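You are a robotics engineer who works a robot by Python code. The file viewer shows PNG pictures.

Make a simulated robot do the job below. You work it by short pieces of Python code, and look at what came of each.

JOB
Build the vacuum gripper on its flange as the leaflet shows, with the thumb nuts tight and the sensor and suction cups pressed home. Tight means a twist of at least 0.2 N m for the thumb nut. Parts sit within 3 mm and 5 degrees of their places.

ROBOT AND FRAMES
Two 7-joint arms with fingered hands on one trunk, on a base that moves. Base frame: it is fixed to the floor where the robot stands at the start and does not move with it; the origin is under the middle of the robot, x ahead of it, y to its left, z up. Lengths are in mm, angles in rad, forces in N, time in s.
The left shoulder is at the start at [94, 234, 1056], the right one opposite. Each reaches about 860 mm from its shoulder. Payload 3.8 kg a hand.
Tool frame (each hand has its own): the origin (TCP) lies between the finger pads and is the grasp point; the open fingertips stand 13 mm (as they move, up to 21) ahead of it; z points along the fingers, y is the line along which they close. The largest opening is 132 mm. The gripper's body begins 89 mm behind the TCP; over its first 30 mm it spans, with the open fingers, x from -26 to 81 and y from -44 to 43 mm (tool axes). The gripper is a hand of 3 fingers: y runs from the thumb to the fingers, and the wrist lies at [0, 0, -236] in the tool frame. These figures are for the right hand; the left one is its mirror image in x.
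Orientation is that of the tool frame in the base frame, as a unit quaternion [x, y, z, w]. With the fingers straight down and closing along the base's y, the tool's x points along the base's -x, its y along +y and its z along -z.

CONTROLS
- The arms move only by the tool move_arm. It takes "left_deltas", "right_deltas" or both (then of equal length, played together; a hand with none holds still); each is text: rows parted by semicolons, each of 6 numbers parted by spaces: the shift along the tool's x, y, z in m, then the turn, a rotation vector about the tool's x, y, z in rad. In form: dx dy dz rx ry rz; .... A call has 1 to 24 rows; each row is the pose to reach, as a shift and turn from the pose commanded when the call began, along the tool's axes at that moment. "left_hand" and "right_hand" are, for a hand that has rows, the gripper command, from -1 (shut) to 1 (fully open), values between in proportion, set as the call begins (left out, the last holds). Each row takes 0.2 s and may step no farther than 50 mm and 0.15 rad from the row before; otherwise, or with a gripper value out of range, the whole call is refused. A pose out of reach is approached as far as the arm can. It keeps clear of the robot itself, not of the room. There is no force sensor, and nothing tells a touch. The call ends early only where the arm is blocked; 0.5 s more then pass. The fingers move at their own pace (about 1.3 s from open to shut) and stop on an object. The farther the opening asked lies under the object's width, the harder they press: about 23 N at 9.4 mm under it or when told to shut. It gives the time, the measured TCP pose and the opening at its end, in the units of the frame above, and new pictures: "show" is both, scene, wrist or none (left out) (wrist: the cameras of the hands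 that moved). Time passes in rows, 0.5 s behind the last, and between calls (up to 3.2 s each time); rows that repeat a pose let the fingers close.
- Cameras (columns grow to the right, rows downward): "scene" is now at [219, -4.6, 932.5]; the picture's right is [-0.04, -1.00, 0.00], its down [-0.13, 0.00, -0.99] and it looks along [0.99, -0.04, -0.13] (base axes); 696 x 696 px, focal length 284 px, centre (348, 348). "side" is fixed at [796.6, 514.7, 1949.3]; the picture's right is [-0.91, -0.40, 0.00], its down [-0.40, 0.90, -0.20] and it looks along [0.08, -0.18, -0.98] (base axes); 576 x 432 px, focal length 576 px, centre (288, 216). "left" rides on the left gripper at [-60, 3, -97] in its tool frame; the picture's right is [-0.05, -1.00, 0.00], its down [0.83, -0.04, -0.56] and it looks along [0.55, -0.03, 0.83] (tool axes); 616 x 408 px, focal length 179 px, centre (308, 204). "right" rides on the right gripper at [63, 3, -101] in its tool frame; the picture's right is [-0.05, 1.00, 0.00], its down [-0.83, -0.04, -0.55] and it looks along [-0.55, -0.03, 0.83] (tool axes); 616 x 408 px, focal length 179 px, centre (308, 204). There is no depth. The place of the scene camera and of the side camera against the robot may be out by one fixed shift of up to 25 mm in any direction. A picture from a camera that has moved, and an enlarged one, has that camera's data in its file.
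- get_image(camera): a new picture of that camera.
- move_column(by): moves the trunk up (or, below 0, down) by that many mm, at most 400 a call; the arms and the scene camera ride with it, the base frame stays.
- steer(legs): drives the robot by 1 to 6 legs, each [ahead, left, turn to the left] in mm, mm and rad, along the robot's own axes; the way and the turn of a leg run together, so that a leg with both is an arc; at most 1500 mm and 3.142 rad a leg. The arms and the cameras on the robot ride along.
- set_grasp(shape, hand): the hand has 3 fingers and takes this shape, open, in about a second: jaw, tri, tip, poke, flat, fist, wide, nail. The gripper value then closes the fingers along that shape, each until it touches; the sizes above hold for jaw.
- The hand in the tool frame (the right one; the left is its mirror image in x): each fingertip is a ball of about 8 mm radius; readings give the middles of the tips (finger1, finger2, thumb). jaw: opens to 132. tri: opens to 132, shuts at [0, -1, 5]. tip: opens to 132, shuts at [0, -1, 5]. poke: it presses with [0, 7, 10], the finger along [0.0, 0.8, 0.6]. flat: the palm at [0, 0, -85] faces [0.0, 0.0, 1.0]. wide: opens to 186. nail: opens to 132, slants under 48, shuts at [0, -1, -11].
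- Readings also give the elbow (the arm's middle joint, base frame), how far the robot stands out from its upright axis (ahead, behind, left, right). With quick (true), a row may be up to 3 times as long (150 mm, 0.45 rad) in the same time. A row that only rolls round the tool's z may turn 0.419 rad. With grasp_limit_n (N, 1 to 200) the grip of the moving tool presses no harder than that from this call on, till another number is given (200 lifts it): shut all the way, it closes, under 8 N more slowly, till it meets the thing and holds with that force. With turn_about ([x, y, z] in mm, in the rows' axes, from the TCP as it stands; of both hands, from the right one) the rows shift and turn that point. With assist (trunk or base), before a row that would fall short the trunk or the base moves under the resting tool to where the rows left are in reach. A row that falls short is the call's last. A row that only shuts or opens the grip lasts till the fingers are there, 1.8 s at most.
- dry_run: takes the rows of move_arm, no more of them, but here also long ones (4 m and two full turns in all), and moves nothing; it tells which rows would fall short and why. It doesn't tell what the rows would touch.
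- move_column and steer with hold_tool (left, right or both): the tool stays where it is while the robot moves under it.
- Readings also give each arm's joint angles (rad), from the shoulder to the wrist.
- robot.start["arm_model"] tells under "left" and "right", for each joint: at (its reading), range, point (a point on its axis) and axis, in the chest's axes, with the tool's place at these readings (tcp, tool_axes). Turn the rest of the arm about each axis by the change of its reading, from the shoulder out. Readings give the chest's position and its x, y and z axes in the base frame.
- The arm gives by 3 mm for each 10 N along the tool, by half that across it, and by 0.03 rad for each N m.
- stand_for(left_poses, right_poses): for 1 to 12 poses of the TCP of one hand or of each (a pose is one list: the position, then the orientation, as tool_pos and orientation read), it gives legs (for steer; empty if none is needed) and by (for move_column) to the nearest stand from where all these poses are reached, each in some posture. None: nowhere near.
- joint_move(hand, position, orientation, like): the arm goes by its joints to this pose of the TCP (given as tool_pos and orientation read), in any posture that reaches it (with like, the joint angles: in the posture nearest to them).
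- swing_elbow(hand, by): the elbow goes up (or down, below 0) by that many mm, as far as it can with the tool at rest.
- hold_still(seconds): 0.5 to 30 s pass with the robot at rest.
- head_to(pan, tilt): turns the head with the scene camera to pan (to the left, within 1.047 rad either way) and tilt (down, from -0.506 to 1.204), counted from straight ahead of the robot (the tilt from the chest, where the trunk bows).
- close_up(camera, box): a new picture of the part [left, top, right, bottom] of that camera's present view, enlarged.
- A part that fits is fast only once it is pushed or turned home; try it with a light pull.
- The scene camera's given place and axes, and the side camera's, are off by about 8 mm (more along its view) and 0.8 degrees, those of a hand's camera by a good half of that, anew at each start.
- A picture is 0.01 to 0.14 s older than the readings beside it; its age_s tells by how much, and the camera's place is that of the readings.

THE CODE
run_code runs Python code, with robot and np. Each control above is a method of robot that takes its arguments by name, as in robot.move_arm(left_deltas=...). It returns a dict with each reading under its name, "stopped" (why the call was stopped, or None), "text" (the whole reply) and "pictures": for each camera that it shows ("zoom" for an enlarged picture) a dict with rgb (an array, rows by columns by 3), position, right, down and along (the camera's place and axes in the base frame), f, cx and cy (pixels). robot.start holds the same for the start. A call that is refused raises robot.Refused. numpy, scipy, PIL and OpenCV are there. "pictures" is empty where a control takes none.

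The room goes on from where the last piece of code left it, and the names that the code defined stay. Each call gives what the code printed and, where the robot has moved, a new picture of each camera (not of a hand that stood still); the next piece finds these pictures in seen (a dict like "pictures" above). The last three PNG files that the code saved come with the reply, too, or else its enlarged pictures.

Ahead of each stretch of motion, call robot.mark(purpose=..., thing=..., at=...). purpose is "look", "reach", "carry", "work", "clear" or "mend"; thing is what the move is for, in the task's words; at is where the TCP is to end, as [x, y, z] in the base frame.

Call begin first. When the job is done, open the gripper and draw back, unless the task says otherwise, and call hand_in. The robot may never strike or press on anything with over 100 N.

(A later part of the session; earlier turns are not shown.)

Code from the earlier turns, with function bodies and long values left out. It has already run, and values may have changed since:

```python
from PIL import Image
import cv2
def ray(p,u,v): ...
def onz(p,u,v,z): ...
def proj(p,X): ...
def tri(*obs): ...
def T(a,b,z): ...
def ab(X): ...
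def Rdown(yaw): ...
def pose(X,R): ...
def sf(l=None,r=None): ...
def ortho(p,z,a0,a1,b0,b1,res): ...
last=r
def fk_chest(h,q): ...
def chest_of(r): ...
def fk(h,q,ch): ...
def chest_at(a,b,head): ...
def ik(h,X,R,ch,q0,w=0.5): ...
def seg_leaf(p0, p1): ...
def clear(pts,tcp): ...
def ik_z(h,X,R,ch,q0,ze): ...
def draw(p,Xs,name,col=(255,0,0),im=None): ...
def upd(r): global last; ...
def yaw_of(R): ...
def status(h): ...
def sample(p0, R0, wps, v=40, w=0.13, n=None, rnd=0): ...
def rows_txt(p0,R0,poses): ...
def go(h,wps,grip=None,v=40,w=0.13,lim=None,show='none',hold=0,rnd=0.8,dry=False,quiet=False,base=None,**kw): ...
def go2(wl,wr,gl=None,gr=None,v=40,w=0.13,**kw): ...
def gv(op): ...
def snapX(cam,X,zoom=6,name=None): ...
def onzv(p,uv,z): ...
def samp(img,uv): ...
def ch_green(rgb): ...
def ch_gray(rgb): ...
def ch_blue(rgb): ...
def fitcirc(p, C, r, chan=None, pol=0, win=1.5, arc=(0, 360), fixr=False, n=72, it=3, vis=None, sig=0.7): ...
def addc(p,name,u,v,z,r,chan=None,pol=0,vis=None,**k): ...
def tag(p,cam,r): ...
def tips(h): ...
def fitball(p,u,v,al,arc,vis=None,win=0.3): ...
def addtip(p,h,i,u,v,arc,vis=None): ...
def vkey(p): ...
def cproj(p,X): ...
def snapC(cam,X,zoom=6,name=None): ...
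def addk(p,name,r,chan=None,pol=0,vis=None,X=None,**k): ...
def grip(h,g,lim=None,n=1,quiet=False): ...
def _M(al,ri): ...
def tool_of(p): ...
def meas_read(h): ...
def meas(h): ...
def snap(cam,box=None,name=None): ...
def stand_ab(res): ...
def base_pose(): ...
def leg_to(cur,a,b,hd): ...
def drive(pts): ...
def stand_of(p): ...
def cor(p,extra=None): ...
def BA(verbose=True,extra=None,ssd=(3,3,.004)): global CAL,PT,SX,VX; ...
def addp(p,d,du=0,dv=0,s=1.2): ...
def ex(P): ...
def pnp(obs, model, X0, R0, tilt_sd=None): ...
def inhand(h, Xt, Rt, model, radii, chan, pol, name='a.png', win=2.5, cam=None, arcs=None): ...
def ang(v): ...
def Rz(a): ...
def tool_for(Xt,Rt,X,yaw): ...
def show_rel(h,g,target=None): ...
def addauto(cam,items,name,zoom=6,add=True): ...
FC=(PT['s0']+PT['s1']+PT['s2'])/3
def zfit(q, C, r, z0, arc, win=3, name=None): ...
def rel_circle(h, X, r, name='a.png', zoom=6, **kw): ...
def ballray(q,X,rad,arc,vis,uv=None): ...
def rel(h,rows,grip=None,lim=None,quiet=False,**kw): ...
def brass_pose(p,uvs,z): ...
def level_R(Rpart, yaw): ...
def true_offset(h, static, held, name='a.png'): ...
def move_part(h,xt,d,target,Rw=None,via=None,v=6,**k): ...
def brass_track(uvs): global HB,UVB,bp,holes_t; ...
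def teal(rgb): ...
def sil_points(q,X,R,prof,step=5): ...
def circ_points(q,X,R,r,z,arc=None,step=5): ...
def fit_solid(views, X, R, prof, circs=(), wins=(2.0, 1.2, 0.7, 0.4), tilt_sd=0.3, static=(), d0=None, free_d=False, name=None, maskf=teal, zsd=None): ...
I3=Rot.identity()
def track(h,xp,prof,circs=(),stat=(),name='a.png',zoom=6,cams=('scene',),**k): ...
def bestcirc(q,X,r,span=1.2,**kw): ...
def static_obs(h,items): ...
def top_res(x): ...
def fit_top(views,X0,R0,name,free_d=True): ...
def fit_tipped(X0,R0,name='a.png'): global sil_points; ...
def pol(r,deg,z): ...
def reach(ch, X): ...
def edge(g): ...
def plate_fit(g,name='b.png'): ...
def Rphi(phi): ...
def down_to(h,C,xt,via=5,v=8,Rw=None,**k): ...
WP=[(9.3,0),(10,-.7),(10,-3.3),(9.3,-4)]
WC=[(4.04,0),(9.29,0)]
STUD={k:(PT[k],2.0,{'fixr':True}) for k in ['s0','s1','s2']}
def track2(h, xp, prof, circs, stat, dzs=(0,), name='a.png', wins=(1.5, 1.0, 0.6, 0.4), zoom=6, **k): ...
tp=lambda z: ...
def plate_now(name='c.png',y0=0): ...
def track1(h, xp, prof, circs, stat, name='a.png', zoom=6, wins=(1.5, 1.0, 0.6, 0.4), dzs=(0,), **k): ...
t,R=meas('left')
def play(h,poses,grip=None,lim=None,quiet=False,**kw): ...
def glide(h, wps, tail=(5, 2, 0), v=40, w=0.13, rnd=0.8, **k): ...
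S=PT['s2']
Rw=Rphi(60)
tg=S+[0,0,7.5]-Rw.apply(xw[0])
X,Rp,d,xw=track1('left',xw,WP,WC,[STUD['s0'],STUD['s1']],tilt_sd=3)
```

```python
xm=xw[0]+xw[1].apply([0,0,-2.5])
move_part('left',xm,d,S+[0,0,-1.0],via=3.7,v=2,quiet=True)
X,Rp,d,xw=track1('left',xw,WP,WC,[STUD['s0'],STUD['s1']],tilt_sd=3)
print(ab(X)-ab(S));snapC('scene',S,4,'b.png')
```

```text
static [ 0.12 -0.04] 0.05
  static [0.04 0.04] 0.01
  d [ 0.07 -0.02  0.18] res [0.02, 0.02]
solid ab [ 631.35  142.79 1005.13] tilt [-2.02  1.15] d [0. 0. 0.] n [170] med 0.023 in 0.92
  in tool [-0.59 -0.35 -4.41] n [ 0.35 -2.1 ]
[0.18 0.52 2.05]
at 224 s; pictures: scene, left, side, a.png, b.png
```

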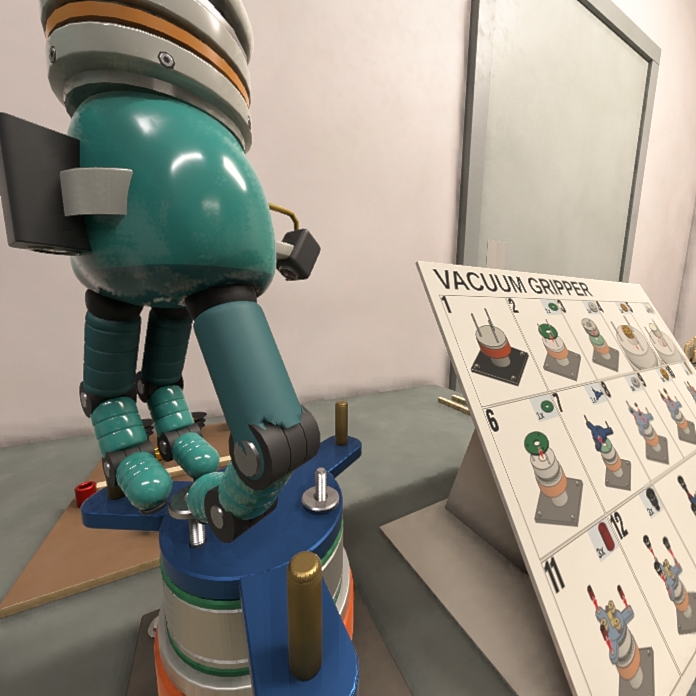

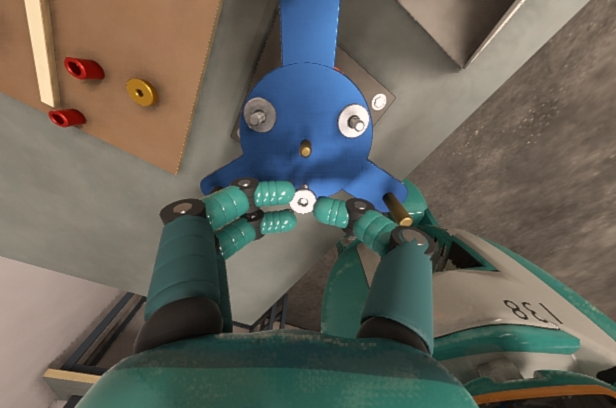

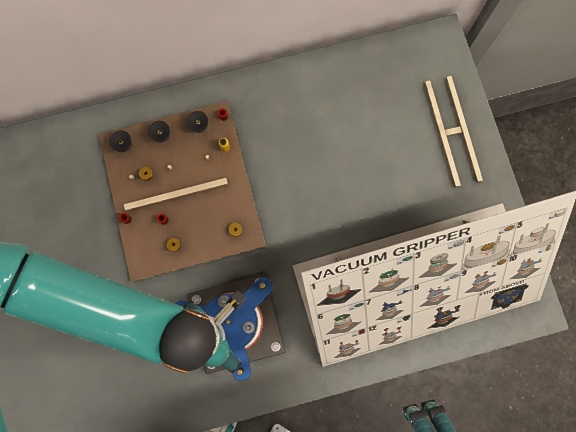

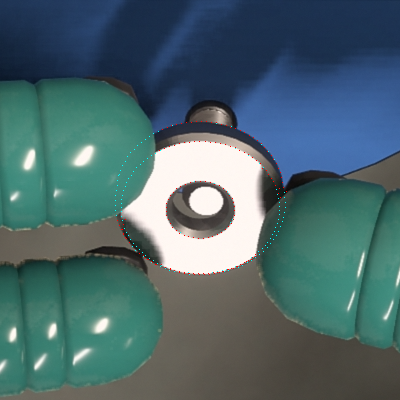

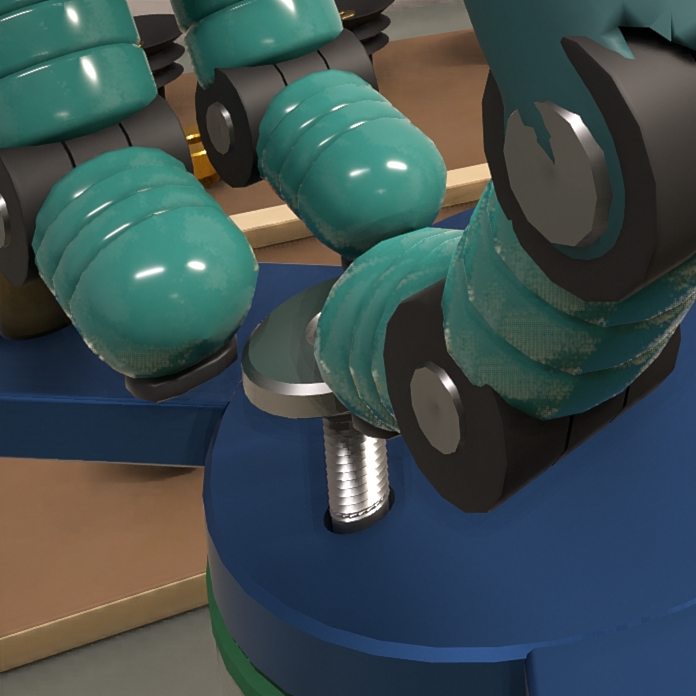

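```python
xm=xw[0]+xw[1].apply([0,0,-2.0])
move_part('left',xm,d,S+[0,0,-11],via=10,v=3,quiet=True)
t,R=meas('left');snapC('left',t,4,'a.png')
robot.mark(purpose='clear',thing='washer',at=[float(x) for x in t+[0,0,62]])
rel('left',[[0,0,-z] for z in (0,0,0,10,36,62)],grip=gv(19),quiet=True)
snapC('scene',T(*ab(FC)[:2],990),3,'c.png')
p=snapC('scene',PT['n1'],12,'b.png');status('left')
```

```text
left pos [ 912.51  587.8  1052.8 ] ab [ 632.71  141.92 1052.8 ] yaw -111.72 tilt [0.24 0.01] open 18.3 elbow [ 891.  270. 1374.] q [ 2.21  1.21 -1.76  2.28 -1.14  1.25 -0.5 ] t 227.9 stopped None
at 228 s; pictures: scene, left, side, a.png, c.png, b.png
```

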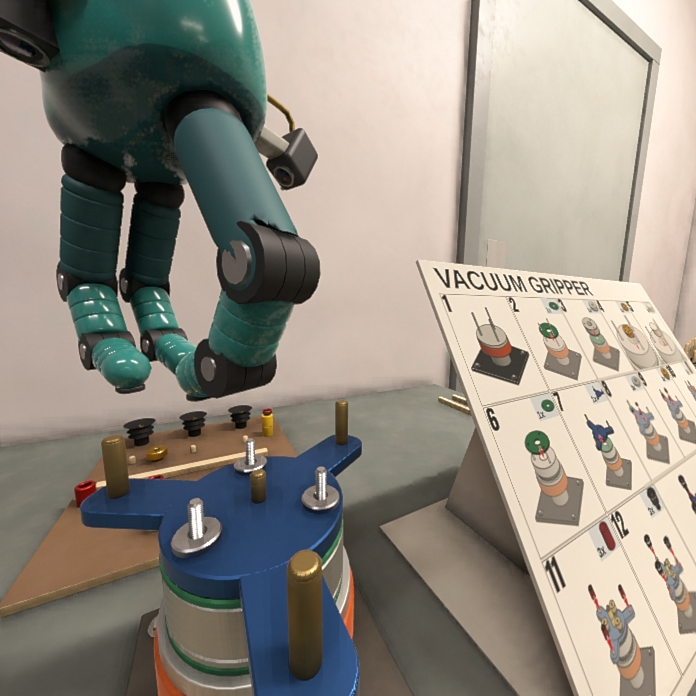

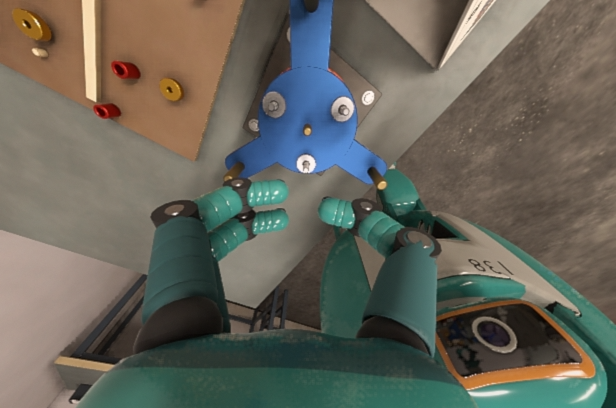

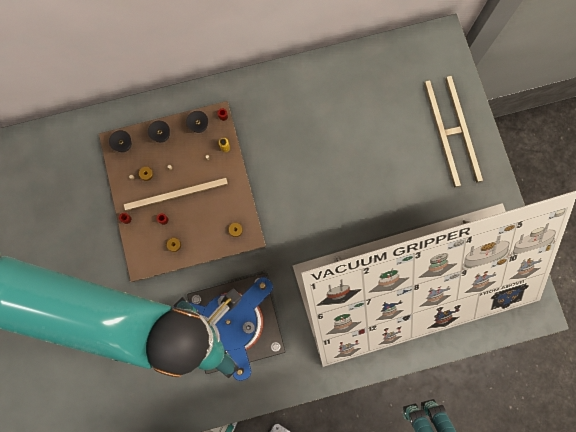

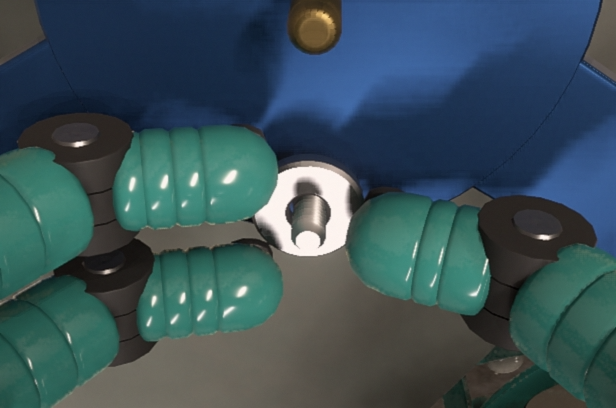

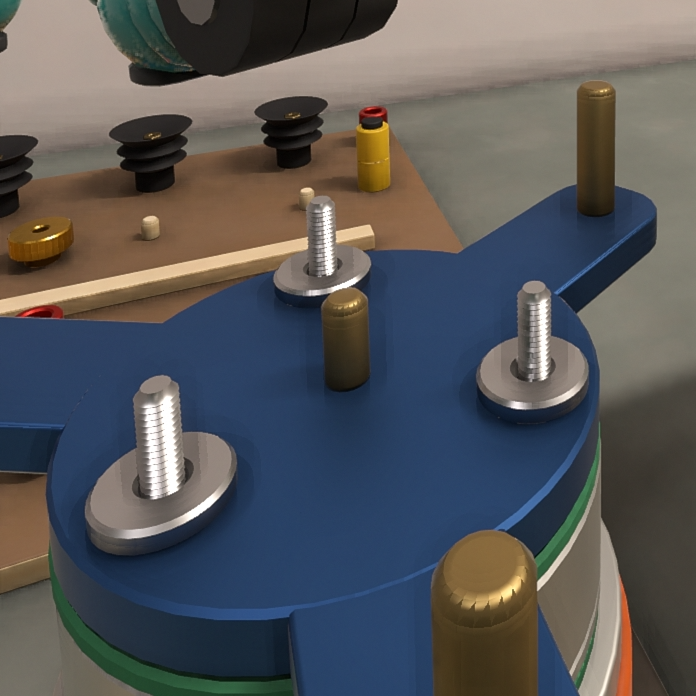

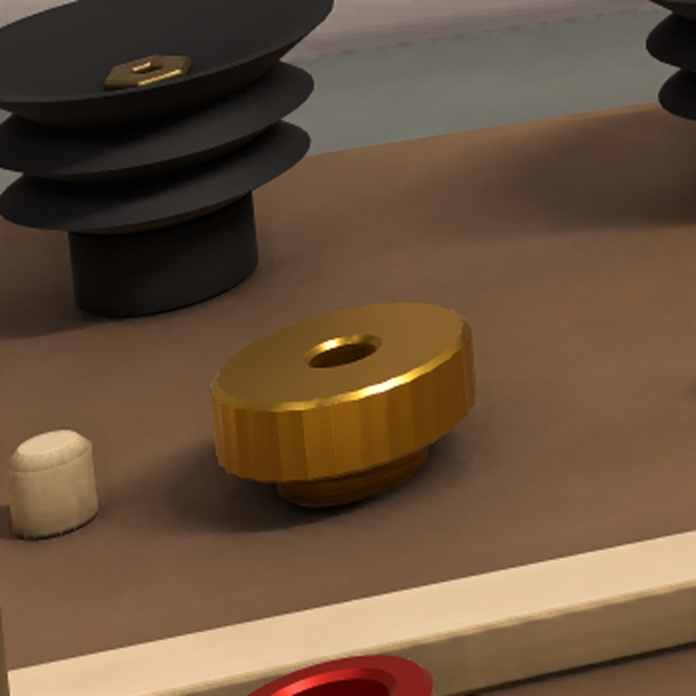

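```python
def overlay(q,X,circles,R=I3,v=None,col=(255,0,0),n=90):
    v=q['rgb'].copy() if v is None else v;an=np.linspace(0,2*np.pi,n)
    for r,z in circles:
        for u,w in proj(q,X+R.apply(np.c_[r*np.cos(an),r*np.sin(an),z+0*an])): cv2.circle(v,(int(round(u)),int(round(w))),1,col,-1)
    return v
q=cor(p);print(ab(PT['n1']))
Image.fromarray(overlay(q,PT['n1'],[(12.2,0),(3.8,0),(13,-.8),(13,-9.2),(7.5,-16)],n=50)).save('b.png')
robot.mark(purpose='reach',thing='thumb nut',at=[float(x) for x in np.r_[PT['n2'][:2],886]])
upd(robot.set_grasp(shape='jaw',hand='left'))
N=PT['n2'].copy();Rw=Rdown(np.radians(-15));tg=np.r_[N[:2],886]
go('left',[(T(665,275,1050),Rdown(np.radians(-62))),(T(676,322,985),Rdown(np.radians(-28))),(tg+[0,0,55],Rw),(tg+[0,0,22],Rw)],v=40,w=0.145,grip=gv(40),lim=20,rnd=0.7)
print(last['left_fingertips'])
t,R=meas('left');snapC('left',N,6,'a.png');snapC('side',t,5,'c.png')
```

```text
[698.79 474.97 884.86]
left pos [1062.26  468.77  904.77] ab [675.8  328.3  904.77] yaw -14.85 tilt [-0.05  0.07] open 39.7 elbow [ 928.  297. 1304.] q [ 1.92  1.31 -2.12  1.91 -1.35  0.97  0.62] t 232.1 stopped None
  err [-1.14 -1.66 -3.23] [0.07 0.05 0.15]
[[-11.7, 28.3, 4.5], [12.1, 28.3, 4.7], [0.1, -29.1, 4.8]]
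at 232 s; pictures: scene, left, side, b.png, a.png, c.png
```

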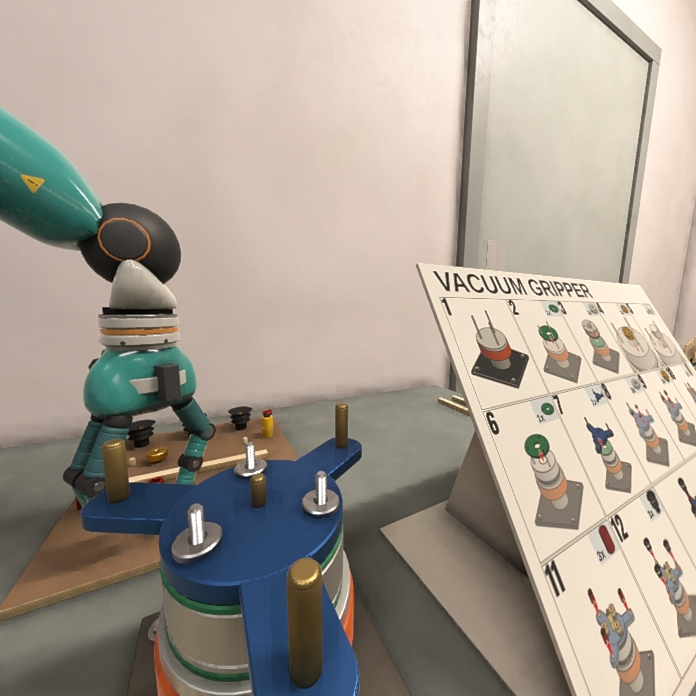

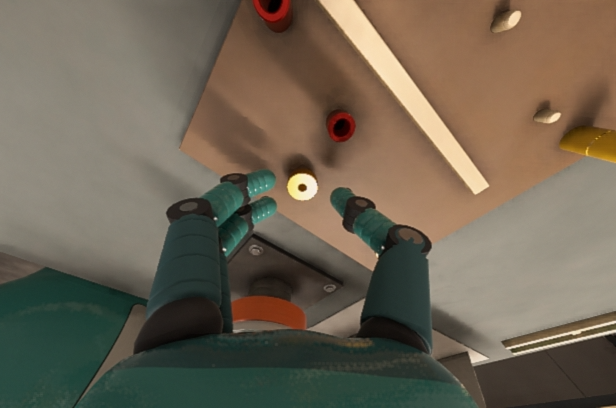

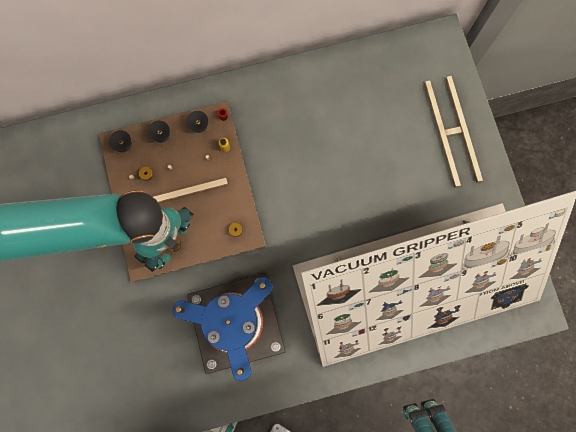

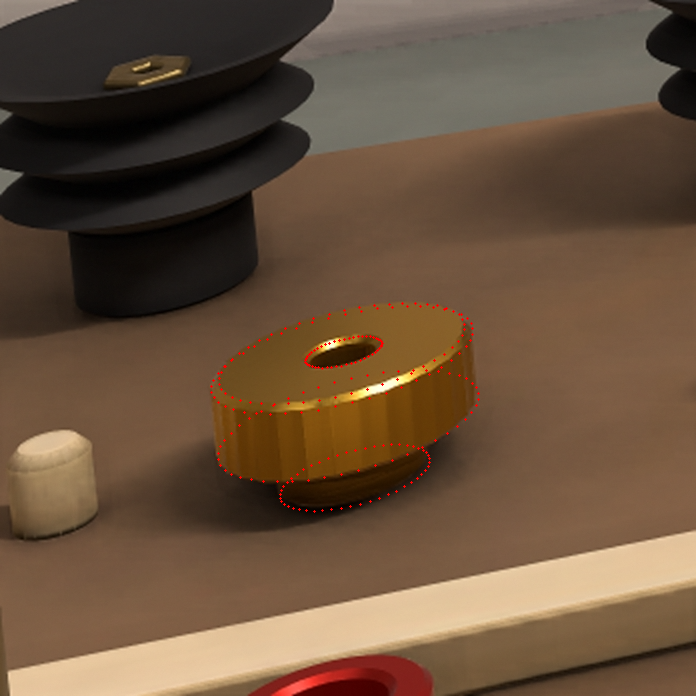

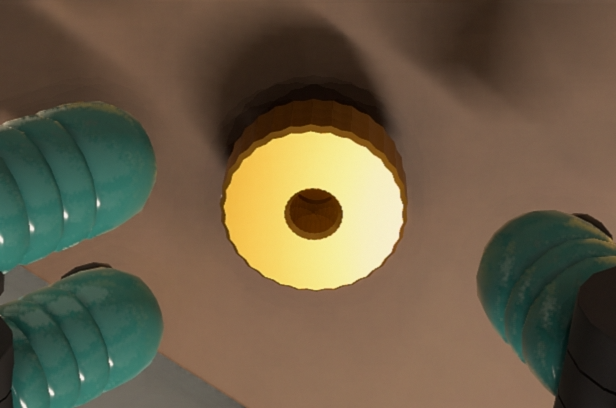

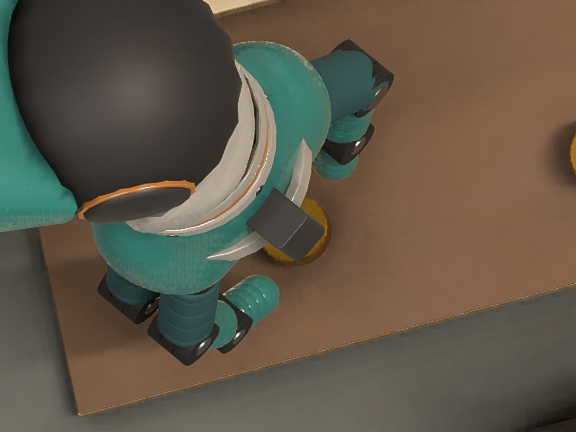

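```python
NP=[(12.1,0),(12.8,-.8),(12.8,-9.2),(12.1,-10),(7.5,-10.01),(7.5,-15.2),(6.8,-16)];NC=[(3.8,0),(12.1,0)]
t,R=meas('left');q=cor(snapC('left',N,6));v=q['rgb'].copy()
for r,kw in [(3.8,dict(chan=ch_gray,pol=1)),(12.1,dict(chan=ch_gray,pol=-1))]:
    C,rr,e=fitcirc(q,N,r,win=2,vis=v,**kw);print(ab(C),rr,e,R.inv().apply(C-t))
down_to('left',C,[0,1.0,0.6],via=8,quiet=True)
t,R=meas('left');X=rel_circle('left',C,rr,chan=ch_gray,pol=-1,win=2);print(last['left_fingertips'])
```

```text
[675.92 327.09 884.86] 3.9878404347215834 0.023655453690451633 [ 0.88  0.79 19.91]
[675.9  327.11 884.86] 12.185673580668 0.05979239778024503 [ 0.87  0.77 19.91]
rel: tool [-1.01  0.82  0.93] ab [677.15 327.06 885.32] e 0.05
[[-11.7, 28.3, 4.5], [12.1, 28.3, 4.7], [0.1, -29.1, 4.8]]
at 233 s; pictures: scene, left, side, a.png
```

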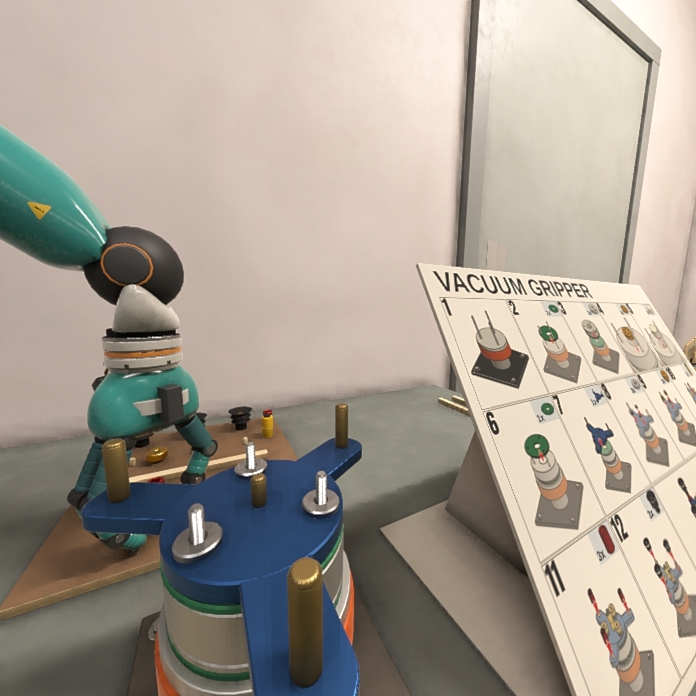

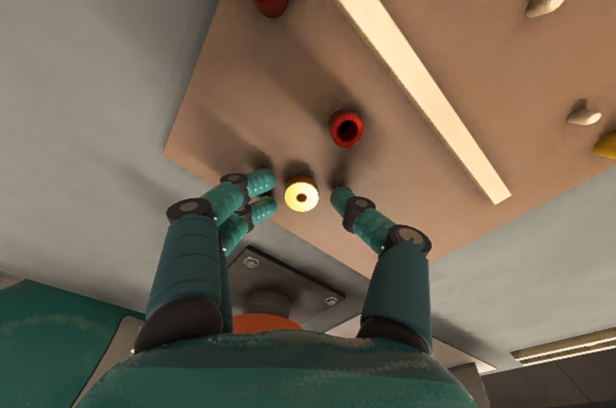

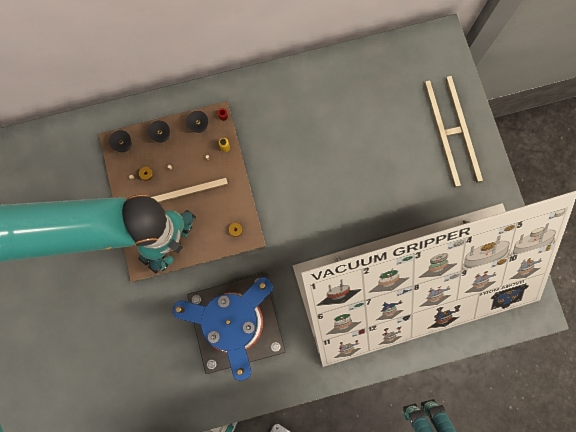

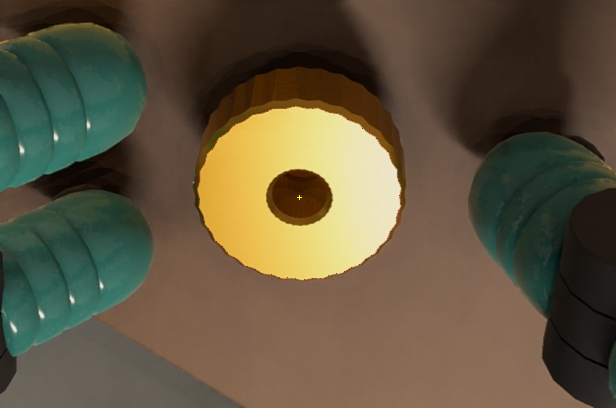

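```python
NP=[(12.2,0),(12.9,-.8),(12.9,-9.2),(12.2,-10),(7.5,-10.01),(7.5,-15.2),(6.8,-16)];NC=[(3.98,0),(12.2,0)]
rel('left',[[-0.7,0,0.3]]*4,grip=-1,lim=15)
robot.mark(purpose='carry',thing='thumb nut',at=[float(x) for x in PT['s2']+[0,0,16]])
rel('left',[[0,0,-z] for z in (4,16,35)])
t,R=meas('left')
X,Rp,d,xn=track1('left',(np.array([-0.2,0.8,0.8]),R.inv()),NP,NC,[],tilt_sd=3)
```

```text
left pos [1062.82  470.46  885.86] ab [677.3  327.32 885.86] yaw -14.86 tilt [0.04 0.01] open 19.3 elbow [ 918.  298. 1295.] q [ 1.88  1.29 -2.12  1.9  -1.38  0.93  0.64] t 235.3 stopped None
  tips [[-12.6, 16.1, 4.8], [11.9, 15.2, 5.3], [0.4, -18.4, 3.3]]
left pos [1061.94  471.51  919.83] ab [677.27 325.95 919.83] yaw -14.85 tilt [-0.   0.1] open 19.3 elbow [ 933.  291. 1310.] q [ 1.94  1.33 -2.09  1.93 -1.34  1.01  0.63] t 236.4 stopped None
  tips [[-12.6, 16.1, 4.8], [11.9, 15.2, 5.3], [0.4, -18.4, 3.3]]
solid ab [678.   325.57 919.33] tilt [0.7  0.12] d [0. 0. 0.] n [226] med 0.041 in 0.88
  in tool [-0.13  0.82  0.5 ] n [-0.62  0.39]
at 236 s; pictures: scene, left, side, a.png
```

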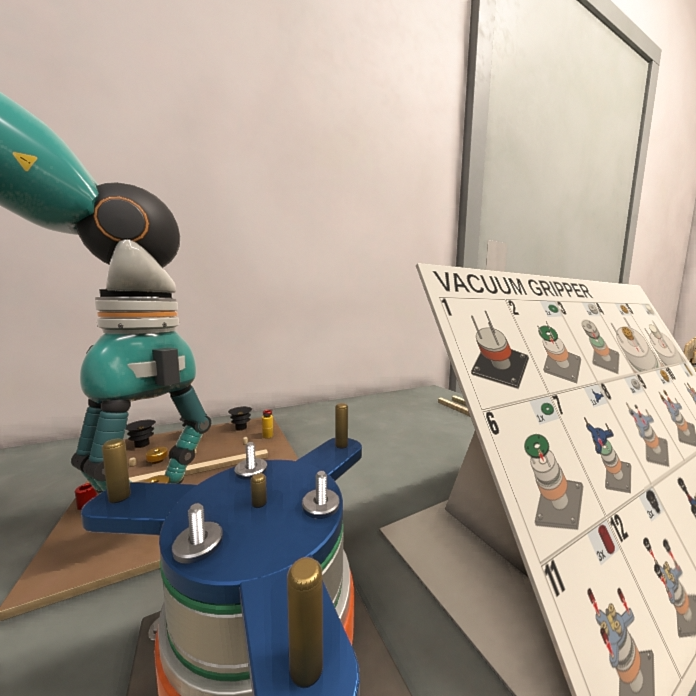

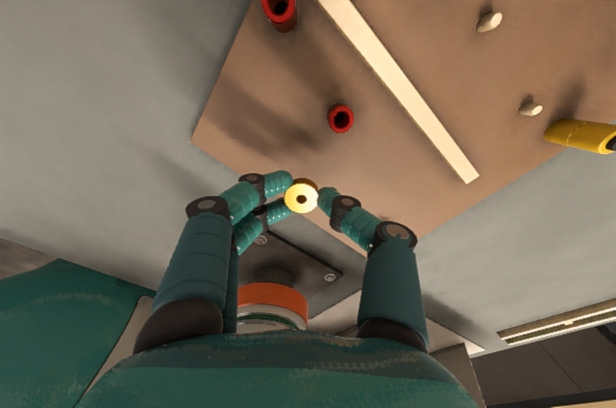

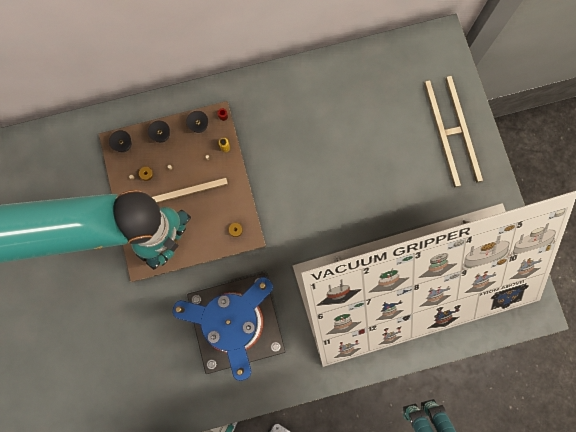

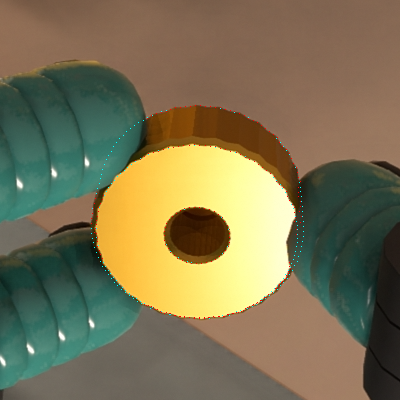

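```python
S=PT['s2'];Rw=Rdown(np.radians(78));tg=S+[0,0,20]-Rw.apply(xn[0])
glide('left',[(T(670,310,1010),Rdown(np.radians(10))),(T(652,235,1058),Rdown(np.radians(42))),(tg+[0,0,25],Rw),(tg,Rw)],v=38,w=0.14)
X,Rp,d,xn=track2('left',xn,NP,NC,[STUD['s0'],STUD['s1']],dzs=(-1.5,0,1.5),zoom=5)
n=Rp.apply([0,0,1]);print(ab(X)-ab(S),'bottom',ab(X-16*n)-ab(S))
print(last['left joints allow a turn about the tool\'s z of'])
```

```text
left pos [ 913.32  585.03 1025.3 ] ab [ 631.61  144.59 1025.3 ] yaw 77.84 tilt [-0.08  0.01] open 19.3 elbow [ 874.  238. 1412.] q [ 2.38  1.1  -2.1   2.27 -1.12  1.    2.73] t 240.0 stopped None
  err [ 0.95 -1.22  1.54] [ 0.01  0.08 -0.16]
  static [0.75 0.03] 0.02
static fail 0.14407937481920396
   -1.5 solid ab [ 631.73  144.33 1024.95] tilt [-0.89  0.71] d [ 0.75 -0.08 -0.12] n [162, 127] med 0.035 in 0.93
   0 solid ab [ 631.72  144.33 1024.95] tilt [-0.89  0.71] d [ 0.75 -0.08 -0.12] n [162, 128] med 0.037 in 0.93
   1.5 solid ab [ 630.96  145.15 1023.85] tilt [-0.58  0.88] d [ 0.65 -1.23 -1.29] n [163, 105] med 0.042 in 0.84
best 0 in tool [-0.17  0.88  0.23]
[ 0.51  2.   21.69] bottom [0.58 2.31 5.69]
[5.934, -0.524]
at 240 s; pictures: scene, left, side, a.png
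```

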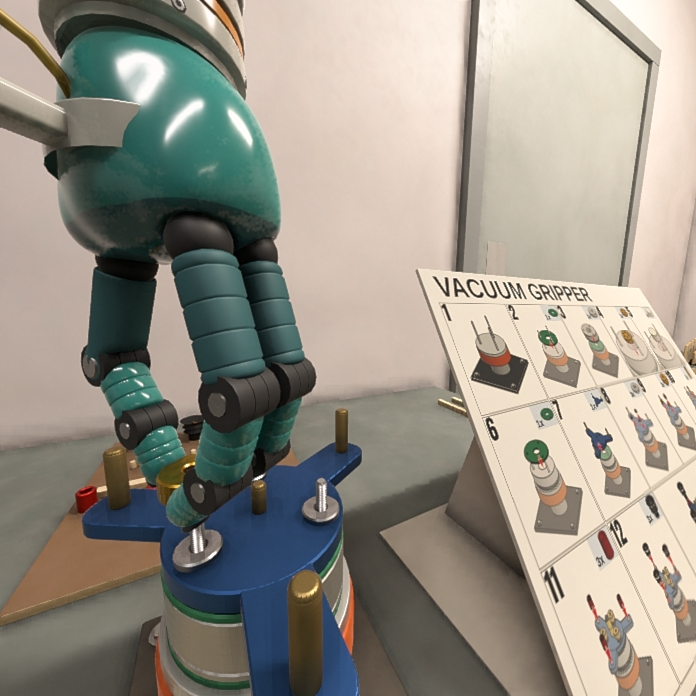

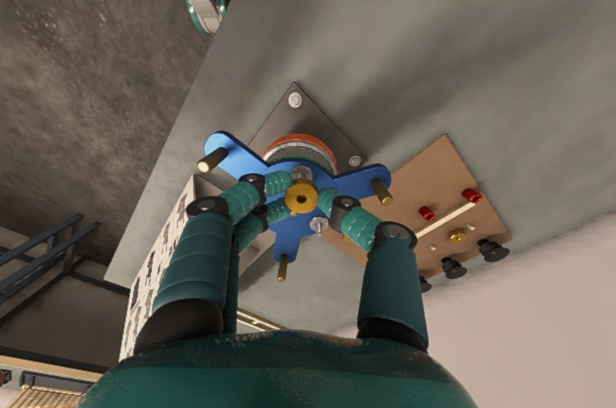

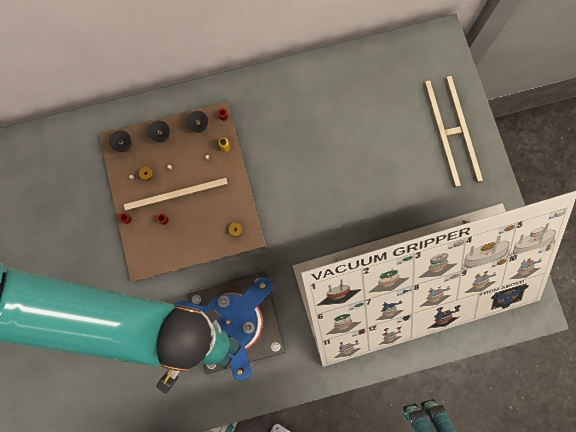

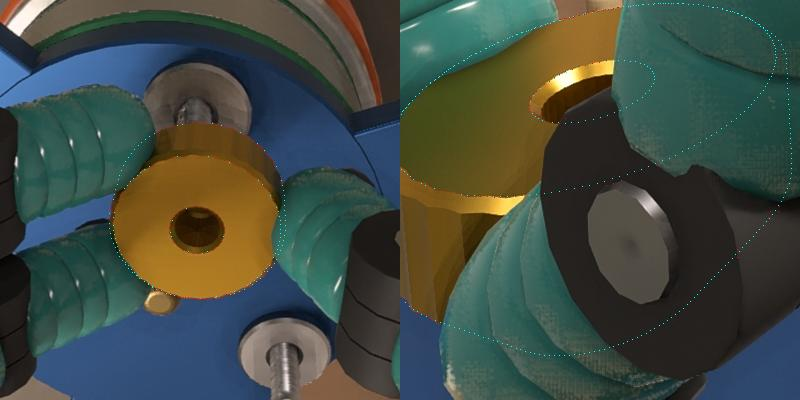

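```python
xb=xn[0]+xn[1].apply([0,0,-14])
move_part('left',xb,d,S+[0,0,3.0],v=3,quiet=True)
X,Rp,d,xn=track2('left',xn,NP,NC,[STUD['s0']],dzs=(-1,0,1),zoom=5)
n=Rp.apply([0,0,1]);print(ab(X)-ab(S),'bottom',ab(X-16*n)-ab(S))
snapC('scene',S+[0,0,3],4,'b.png')
```

```text
static [ 1.08 -0.44] 0.03
   -1 solid ab [ 631.6   141.98 1020.8 ] tilt [-0.81  0.85] d [1.12 0.09 0.51] n [162, 143] med 0.039 in 0.93
   0 solid ab [ 631.6   141.98 1020.8 ] tilt [-0.82  0.84] d [1.12 0.09 0.51] n [162, 143] med 0.039 in 0.92
   1 solid ab [ 630.85  142.79 1020.16] tilt [-1.29  1.68] d [ 1.06 -0.95 -0.01] n [162, 126] med 0.055 in 0.79
best -1 in tool [-0.15  0.88  0.28]
[ 0.39 -0.35 17.55] bottom [ 0.42 -0.02  1.55]
at 241 s; pictures: scene, right, left, side, a.png, b.png
```

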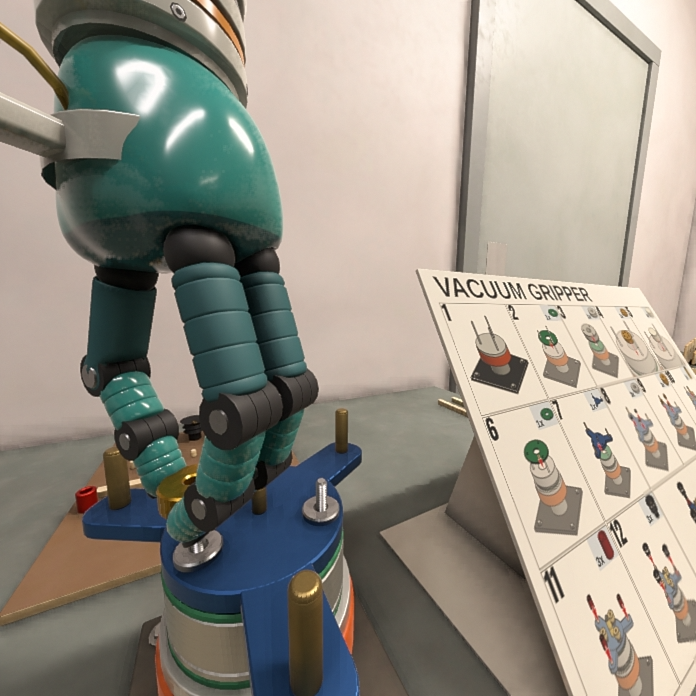

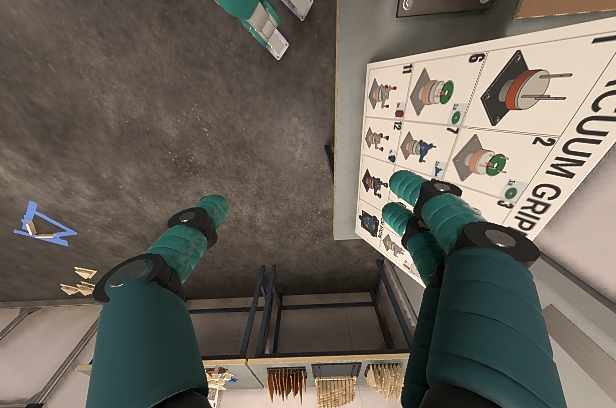

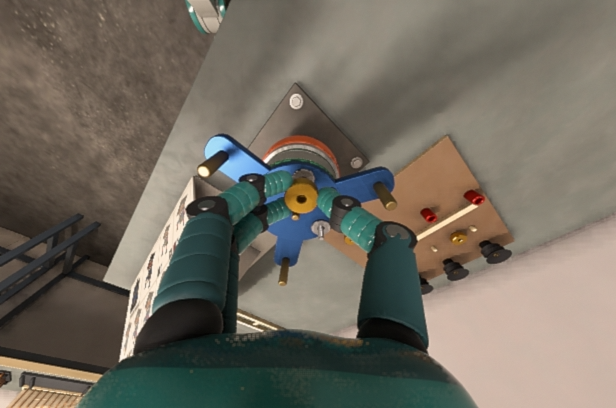

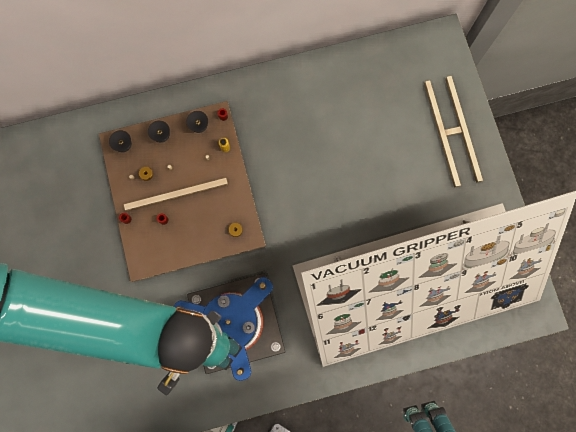

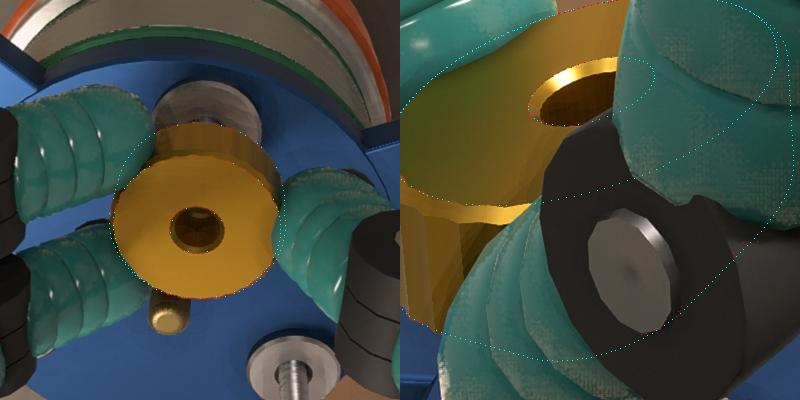

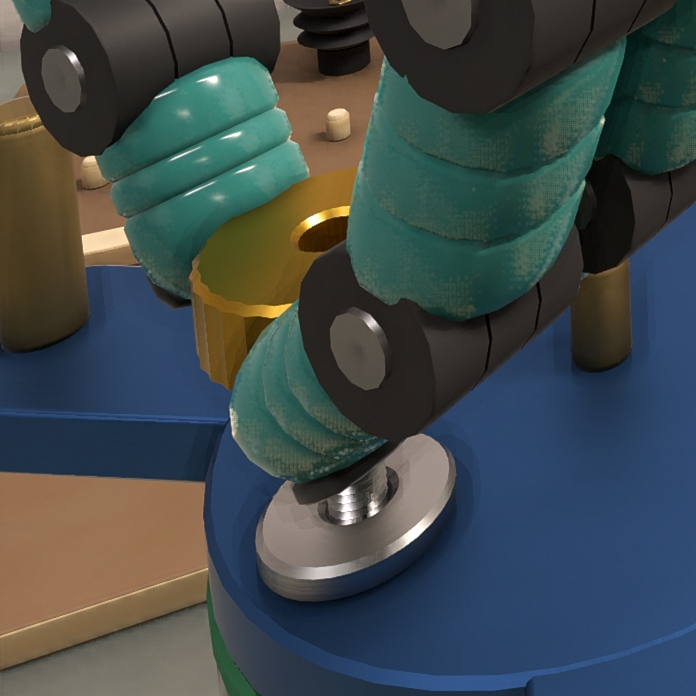

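```python
robot.mark(purpose='work',thing='thumb nut',at=[float(x) for x in S])
xb=xn[0]+xn[1].apply([0,0,-16])
move_part('left',xb,d,S+[0,0,-3.5],v=1.8)
X,Rp,d,xn=track2('left',xn,NP,NC,[STUD['s0']],dzs=(-1.5,0,1.5),zoom=5)
n=Rp.apply([0,0,1]);print(ab(X)-ab(S),'bottom',ab(X-16*n)-ab(S),last['left_fingertips'])
```

```text
left pos [ 911.4   585.51 1015.59] ab [ 630.41  143.02 1015.59] yaw 77.90 tilt [-0.    0.01] open 19.3 elbow [ 865.  238. 1410.] q [ 2.36  1.08 -2.11  2.28 -1.14  0.97  2.75] t 242.6 stopped None
  err [ 0.31 -0.85  0.08] [ 0.04 -0.17  0.02]
  static [ 0.22 -0.24] 0.02
   -1.5 solid ab [ 630.25  142.38 1015.56] tilt [-1.75 -1.13] d [0.24 0.04 0.24] n [161, 152] med 0.034 in 0.96
   0 solid ab [ 630.25  142.38 1015.55] tilt [-1.73 -1.13] d [0.24 0.03 0.23] n [161, 153] med 0.034 in 0.96
   1.5 solid ab [ 629.5   143.14 1014.59] tilt [-3.12  0.46] d [ 0.17 -1.   -0.61] n [160, 128] med 0.063 in 0.73
best 0 in tool [-0.2   0.83  0.27]
[-0.96  0.05 12.3 ] bottom [-0.39  0.1  -3.69] [[-12.6, 16.1, 4.8], [11.9, 15.2, 5.3], [0.4, -18.4, 3.3]]
at 243 s; pictures: scene, left, side, a.png
```

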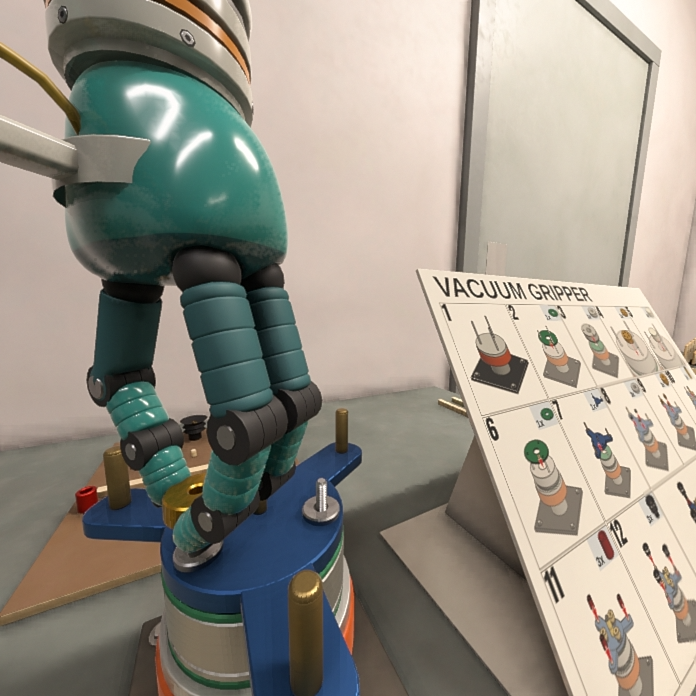

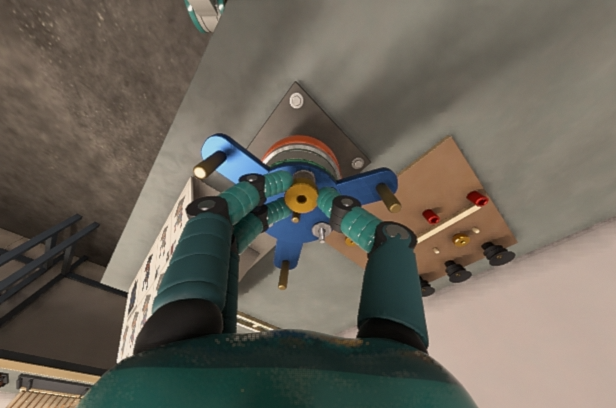

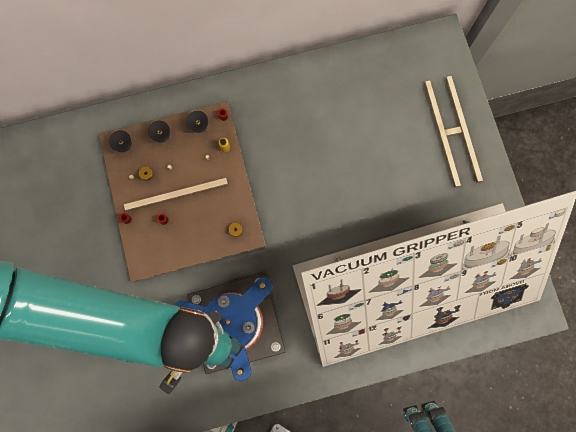

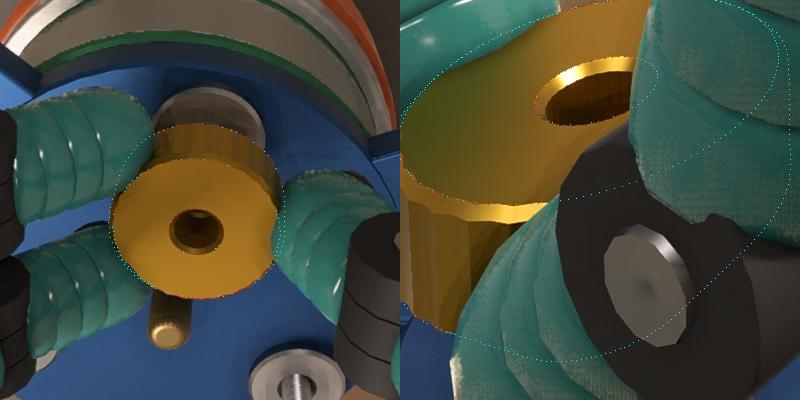

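```python
def nut_state(xn,stat,dzs=(-1.5,0,1.5)):
    X,Rp,d,xn=track2('left',xn,NP,NC,stat,dzs=dzs,zoom=5)
    n=Rp.apply([0,0,1]);print('top',ab(X)-ab(S),'bottom',ab(X-16*n)-ab(S),last['left_fingertips']);return X,Rp,d,xn
xb=xn[0]+xn[1].apply([0,0,-8])
move_part('left',xb,d,S+[0,0,8-8.7],v=1.8)
X,Rp,d,xn=nut_state(xn,[STUD['s0']])
```

```text
left pos [ 911.47  585.79 1010.76] ab [ 630.64  142.85 1010.76] yaw 77.84 tilt [-0.1   0.05] open 18.8 elbow [ 864.  241. 1410.] q [ 2.35  1.08 -2.12  2.28 -1.16  0.96  2.76] t 243.5 stopped None
  err [-0.41 -0.2   0.18] [ 0.04  0.1  -0.06]
  static [0.58 0.04] 0.02
   -1.5 solid ab [ 630.64  142.41 1010.34] tilt [-1.09  0.06] d [ 0.59  0.13 -0.01] n [163, 151] med 0.038 in 0.95
   0 solid ab [ 630.64  142.41 1010.34] tilt [-1.07  0.05] d [ 0.59  0.13 -0.01] n [163, 151] med 0.037 in 0.95
   1.5 solid ab [ 630.64  142.41 1010.34] tilt [-1.09  0.04] d [ 0.59  0.14 -0.  ] n [163, 152] med 0.037 in 0.94
best -1.5 in tool [-0.02  0.89  0.41]
top [-0.57  0.08  7.09] bottom [-0.34  0.29 -8.91] [[-12.6, 16.1, 4.8], [11.9, 15.2, 5.3], [0.4, -18.4, 3.3]]
at 244 s; pictures: scene, left, side, a.png
```

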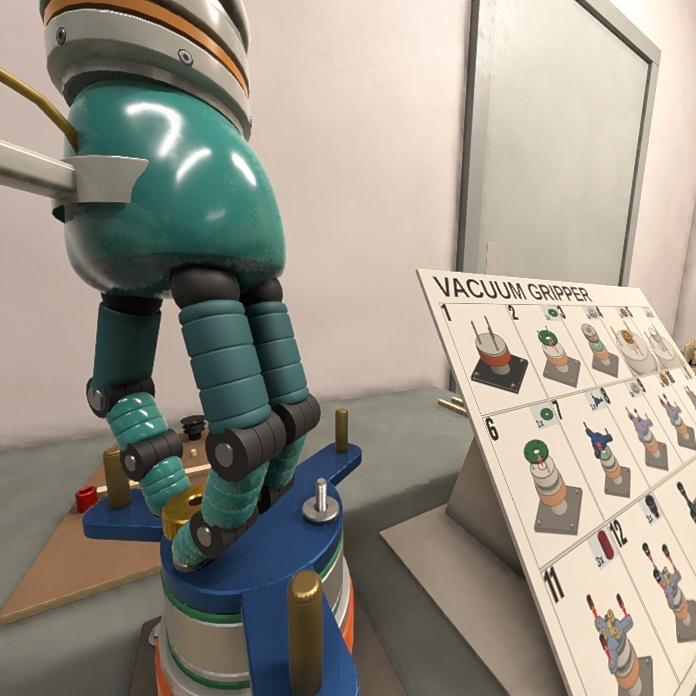

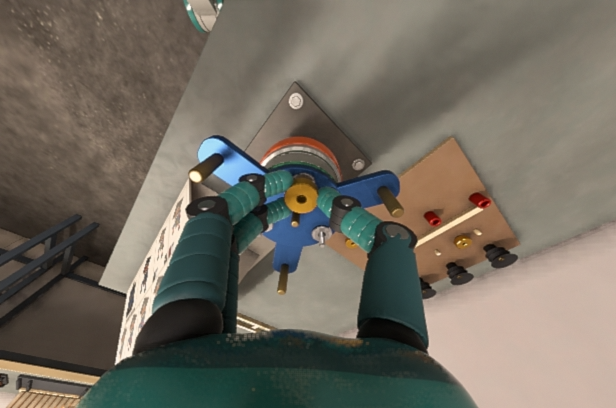

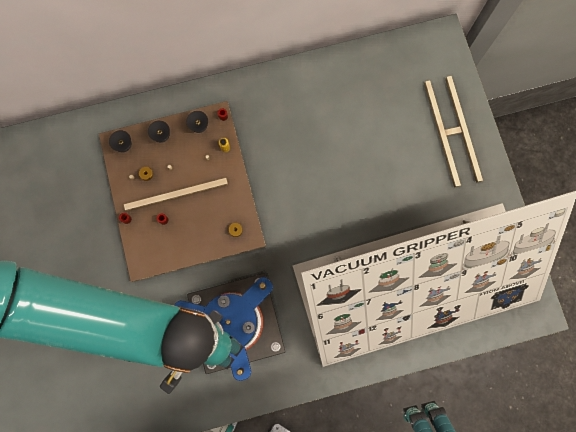

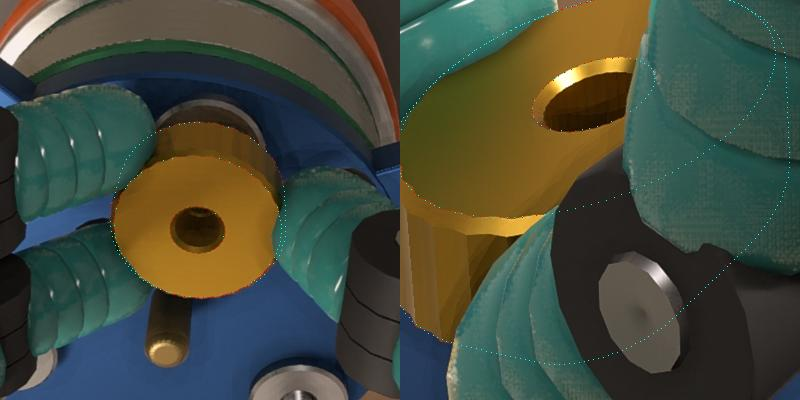

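```python
xb=xn[0]+xn[1].apply([0,0,-8])
move_part('left',xb,d,S+[0,0,8-13.0],v=1.5)
X,Rp,d,xn=nut_state(xn,[STUD['s0']],dzs=(-3,-1.5,0))
```

```text
left pos [ 910.73  585.22 1007.59] ab [ 629.71  142.83 1007.59] yaw 77.91 tilt [-0.23 -0.04] open 18.8 elbow [ 864.  240. 1407.] q [ 2.34  1.08 -2.12  2.29 -1.17  0.95  2.77] t 244.5 stopped None
  err [-0.99 -1.    0.91] [-0.1   0.13  0.06]
  static [1.45 1.06] 0.03
   -3 solid ab [ 631.28  142.15 1007.63] tilt [-0.03 -0.26] d [1.46 1.17 0.08] n [161, 160] med 0.037 in 0.94
   -1.5 solid ab [ 631.27  142.16 1007.63] tilt [-0.04 -0.25] d [1.46 1.15 0.06] n [161, 161] med 0.037 in 0.95
   0 solid ab [ 630.58  142.94 1006.91] tilt [-0.4   0.48] d [ 1.39  0.01 -0.82] n [158, 127] med 0.061 in 0.80
best -1.5 in tool [-0.21  0.71  0.02]
top [ 0.06 -0.17  4.37] bottom [  0.11  -0.22 -11.63] [[-12.7, 15.0, 4.0], [11.9, 15.2, 5.3], [0.4, -18.4, 3.3]]
at 244 s; pictures: scene, left, side, a.png
```

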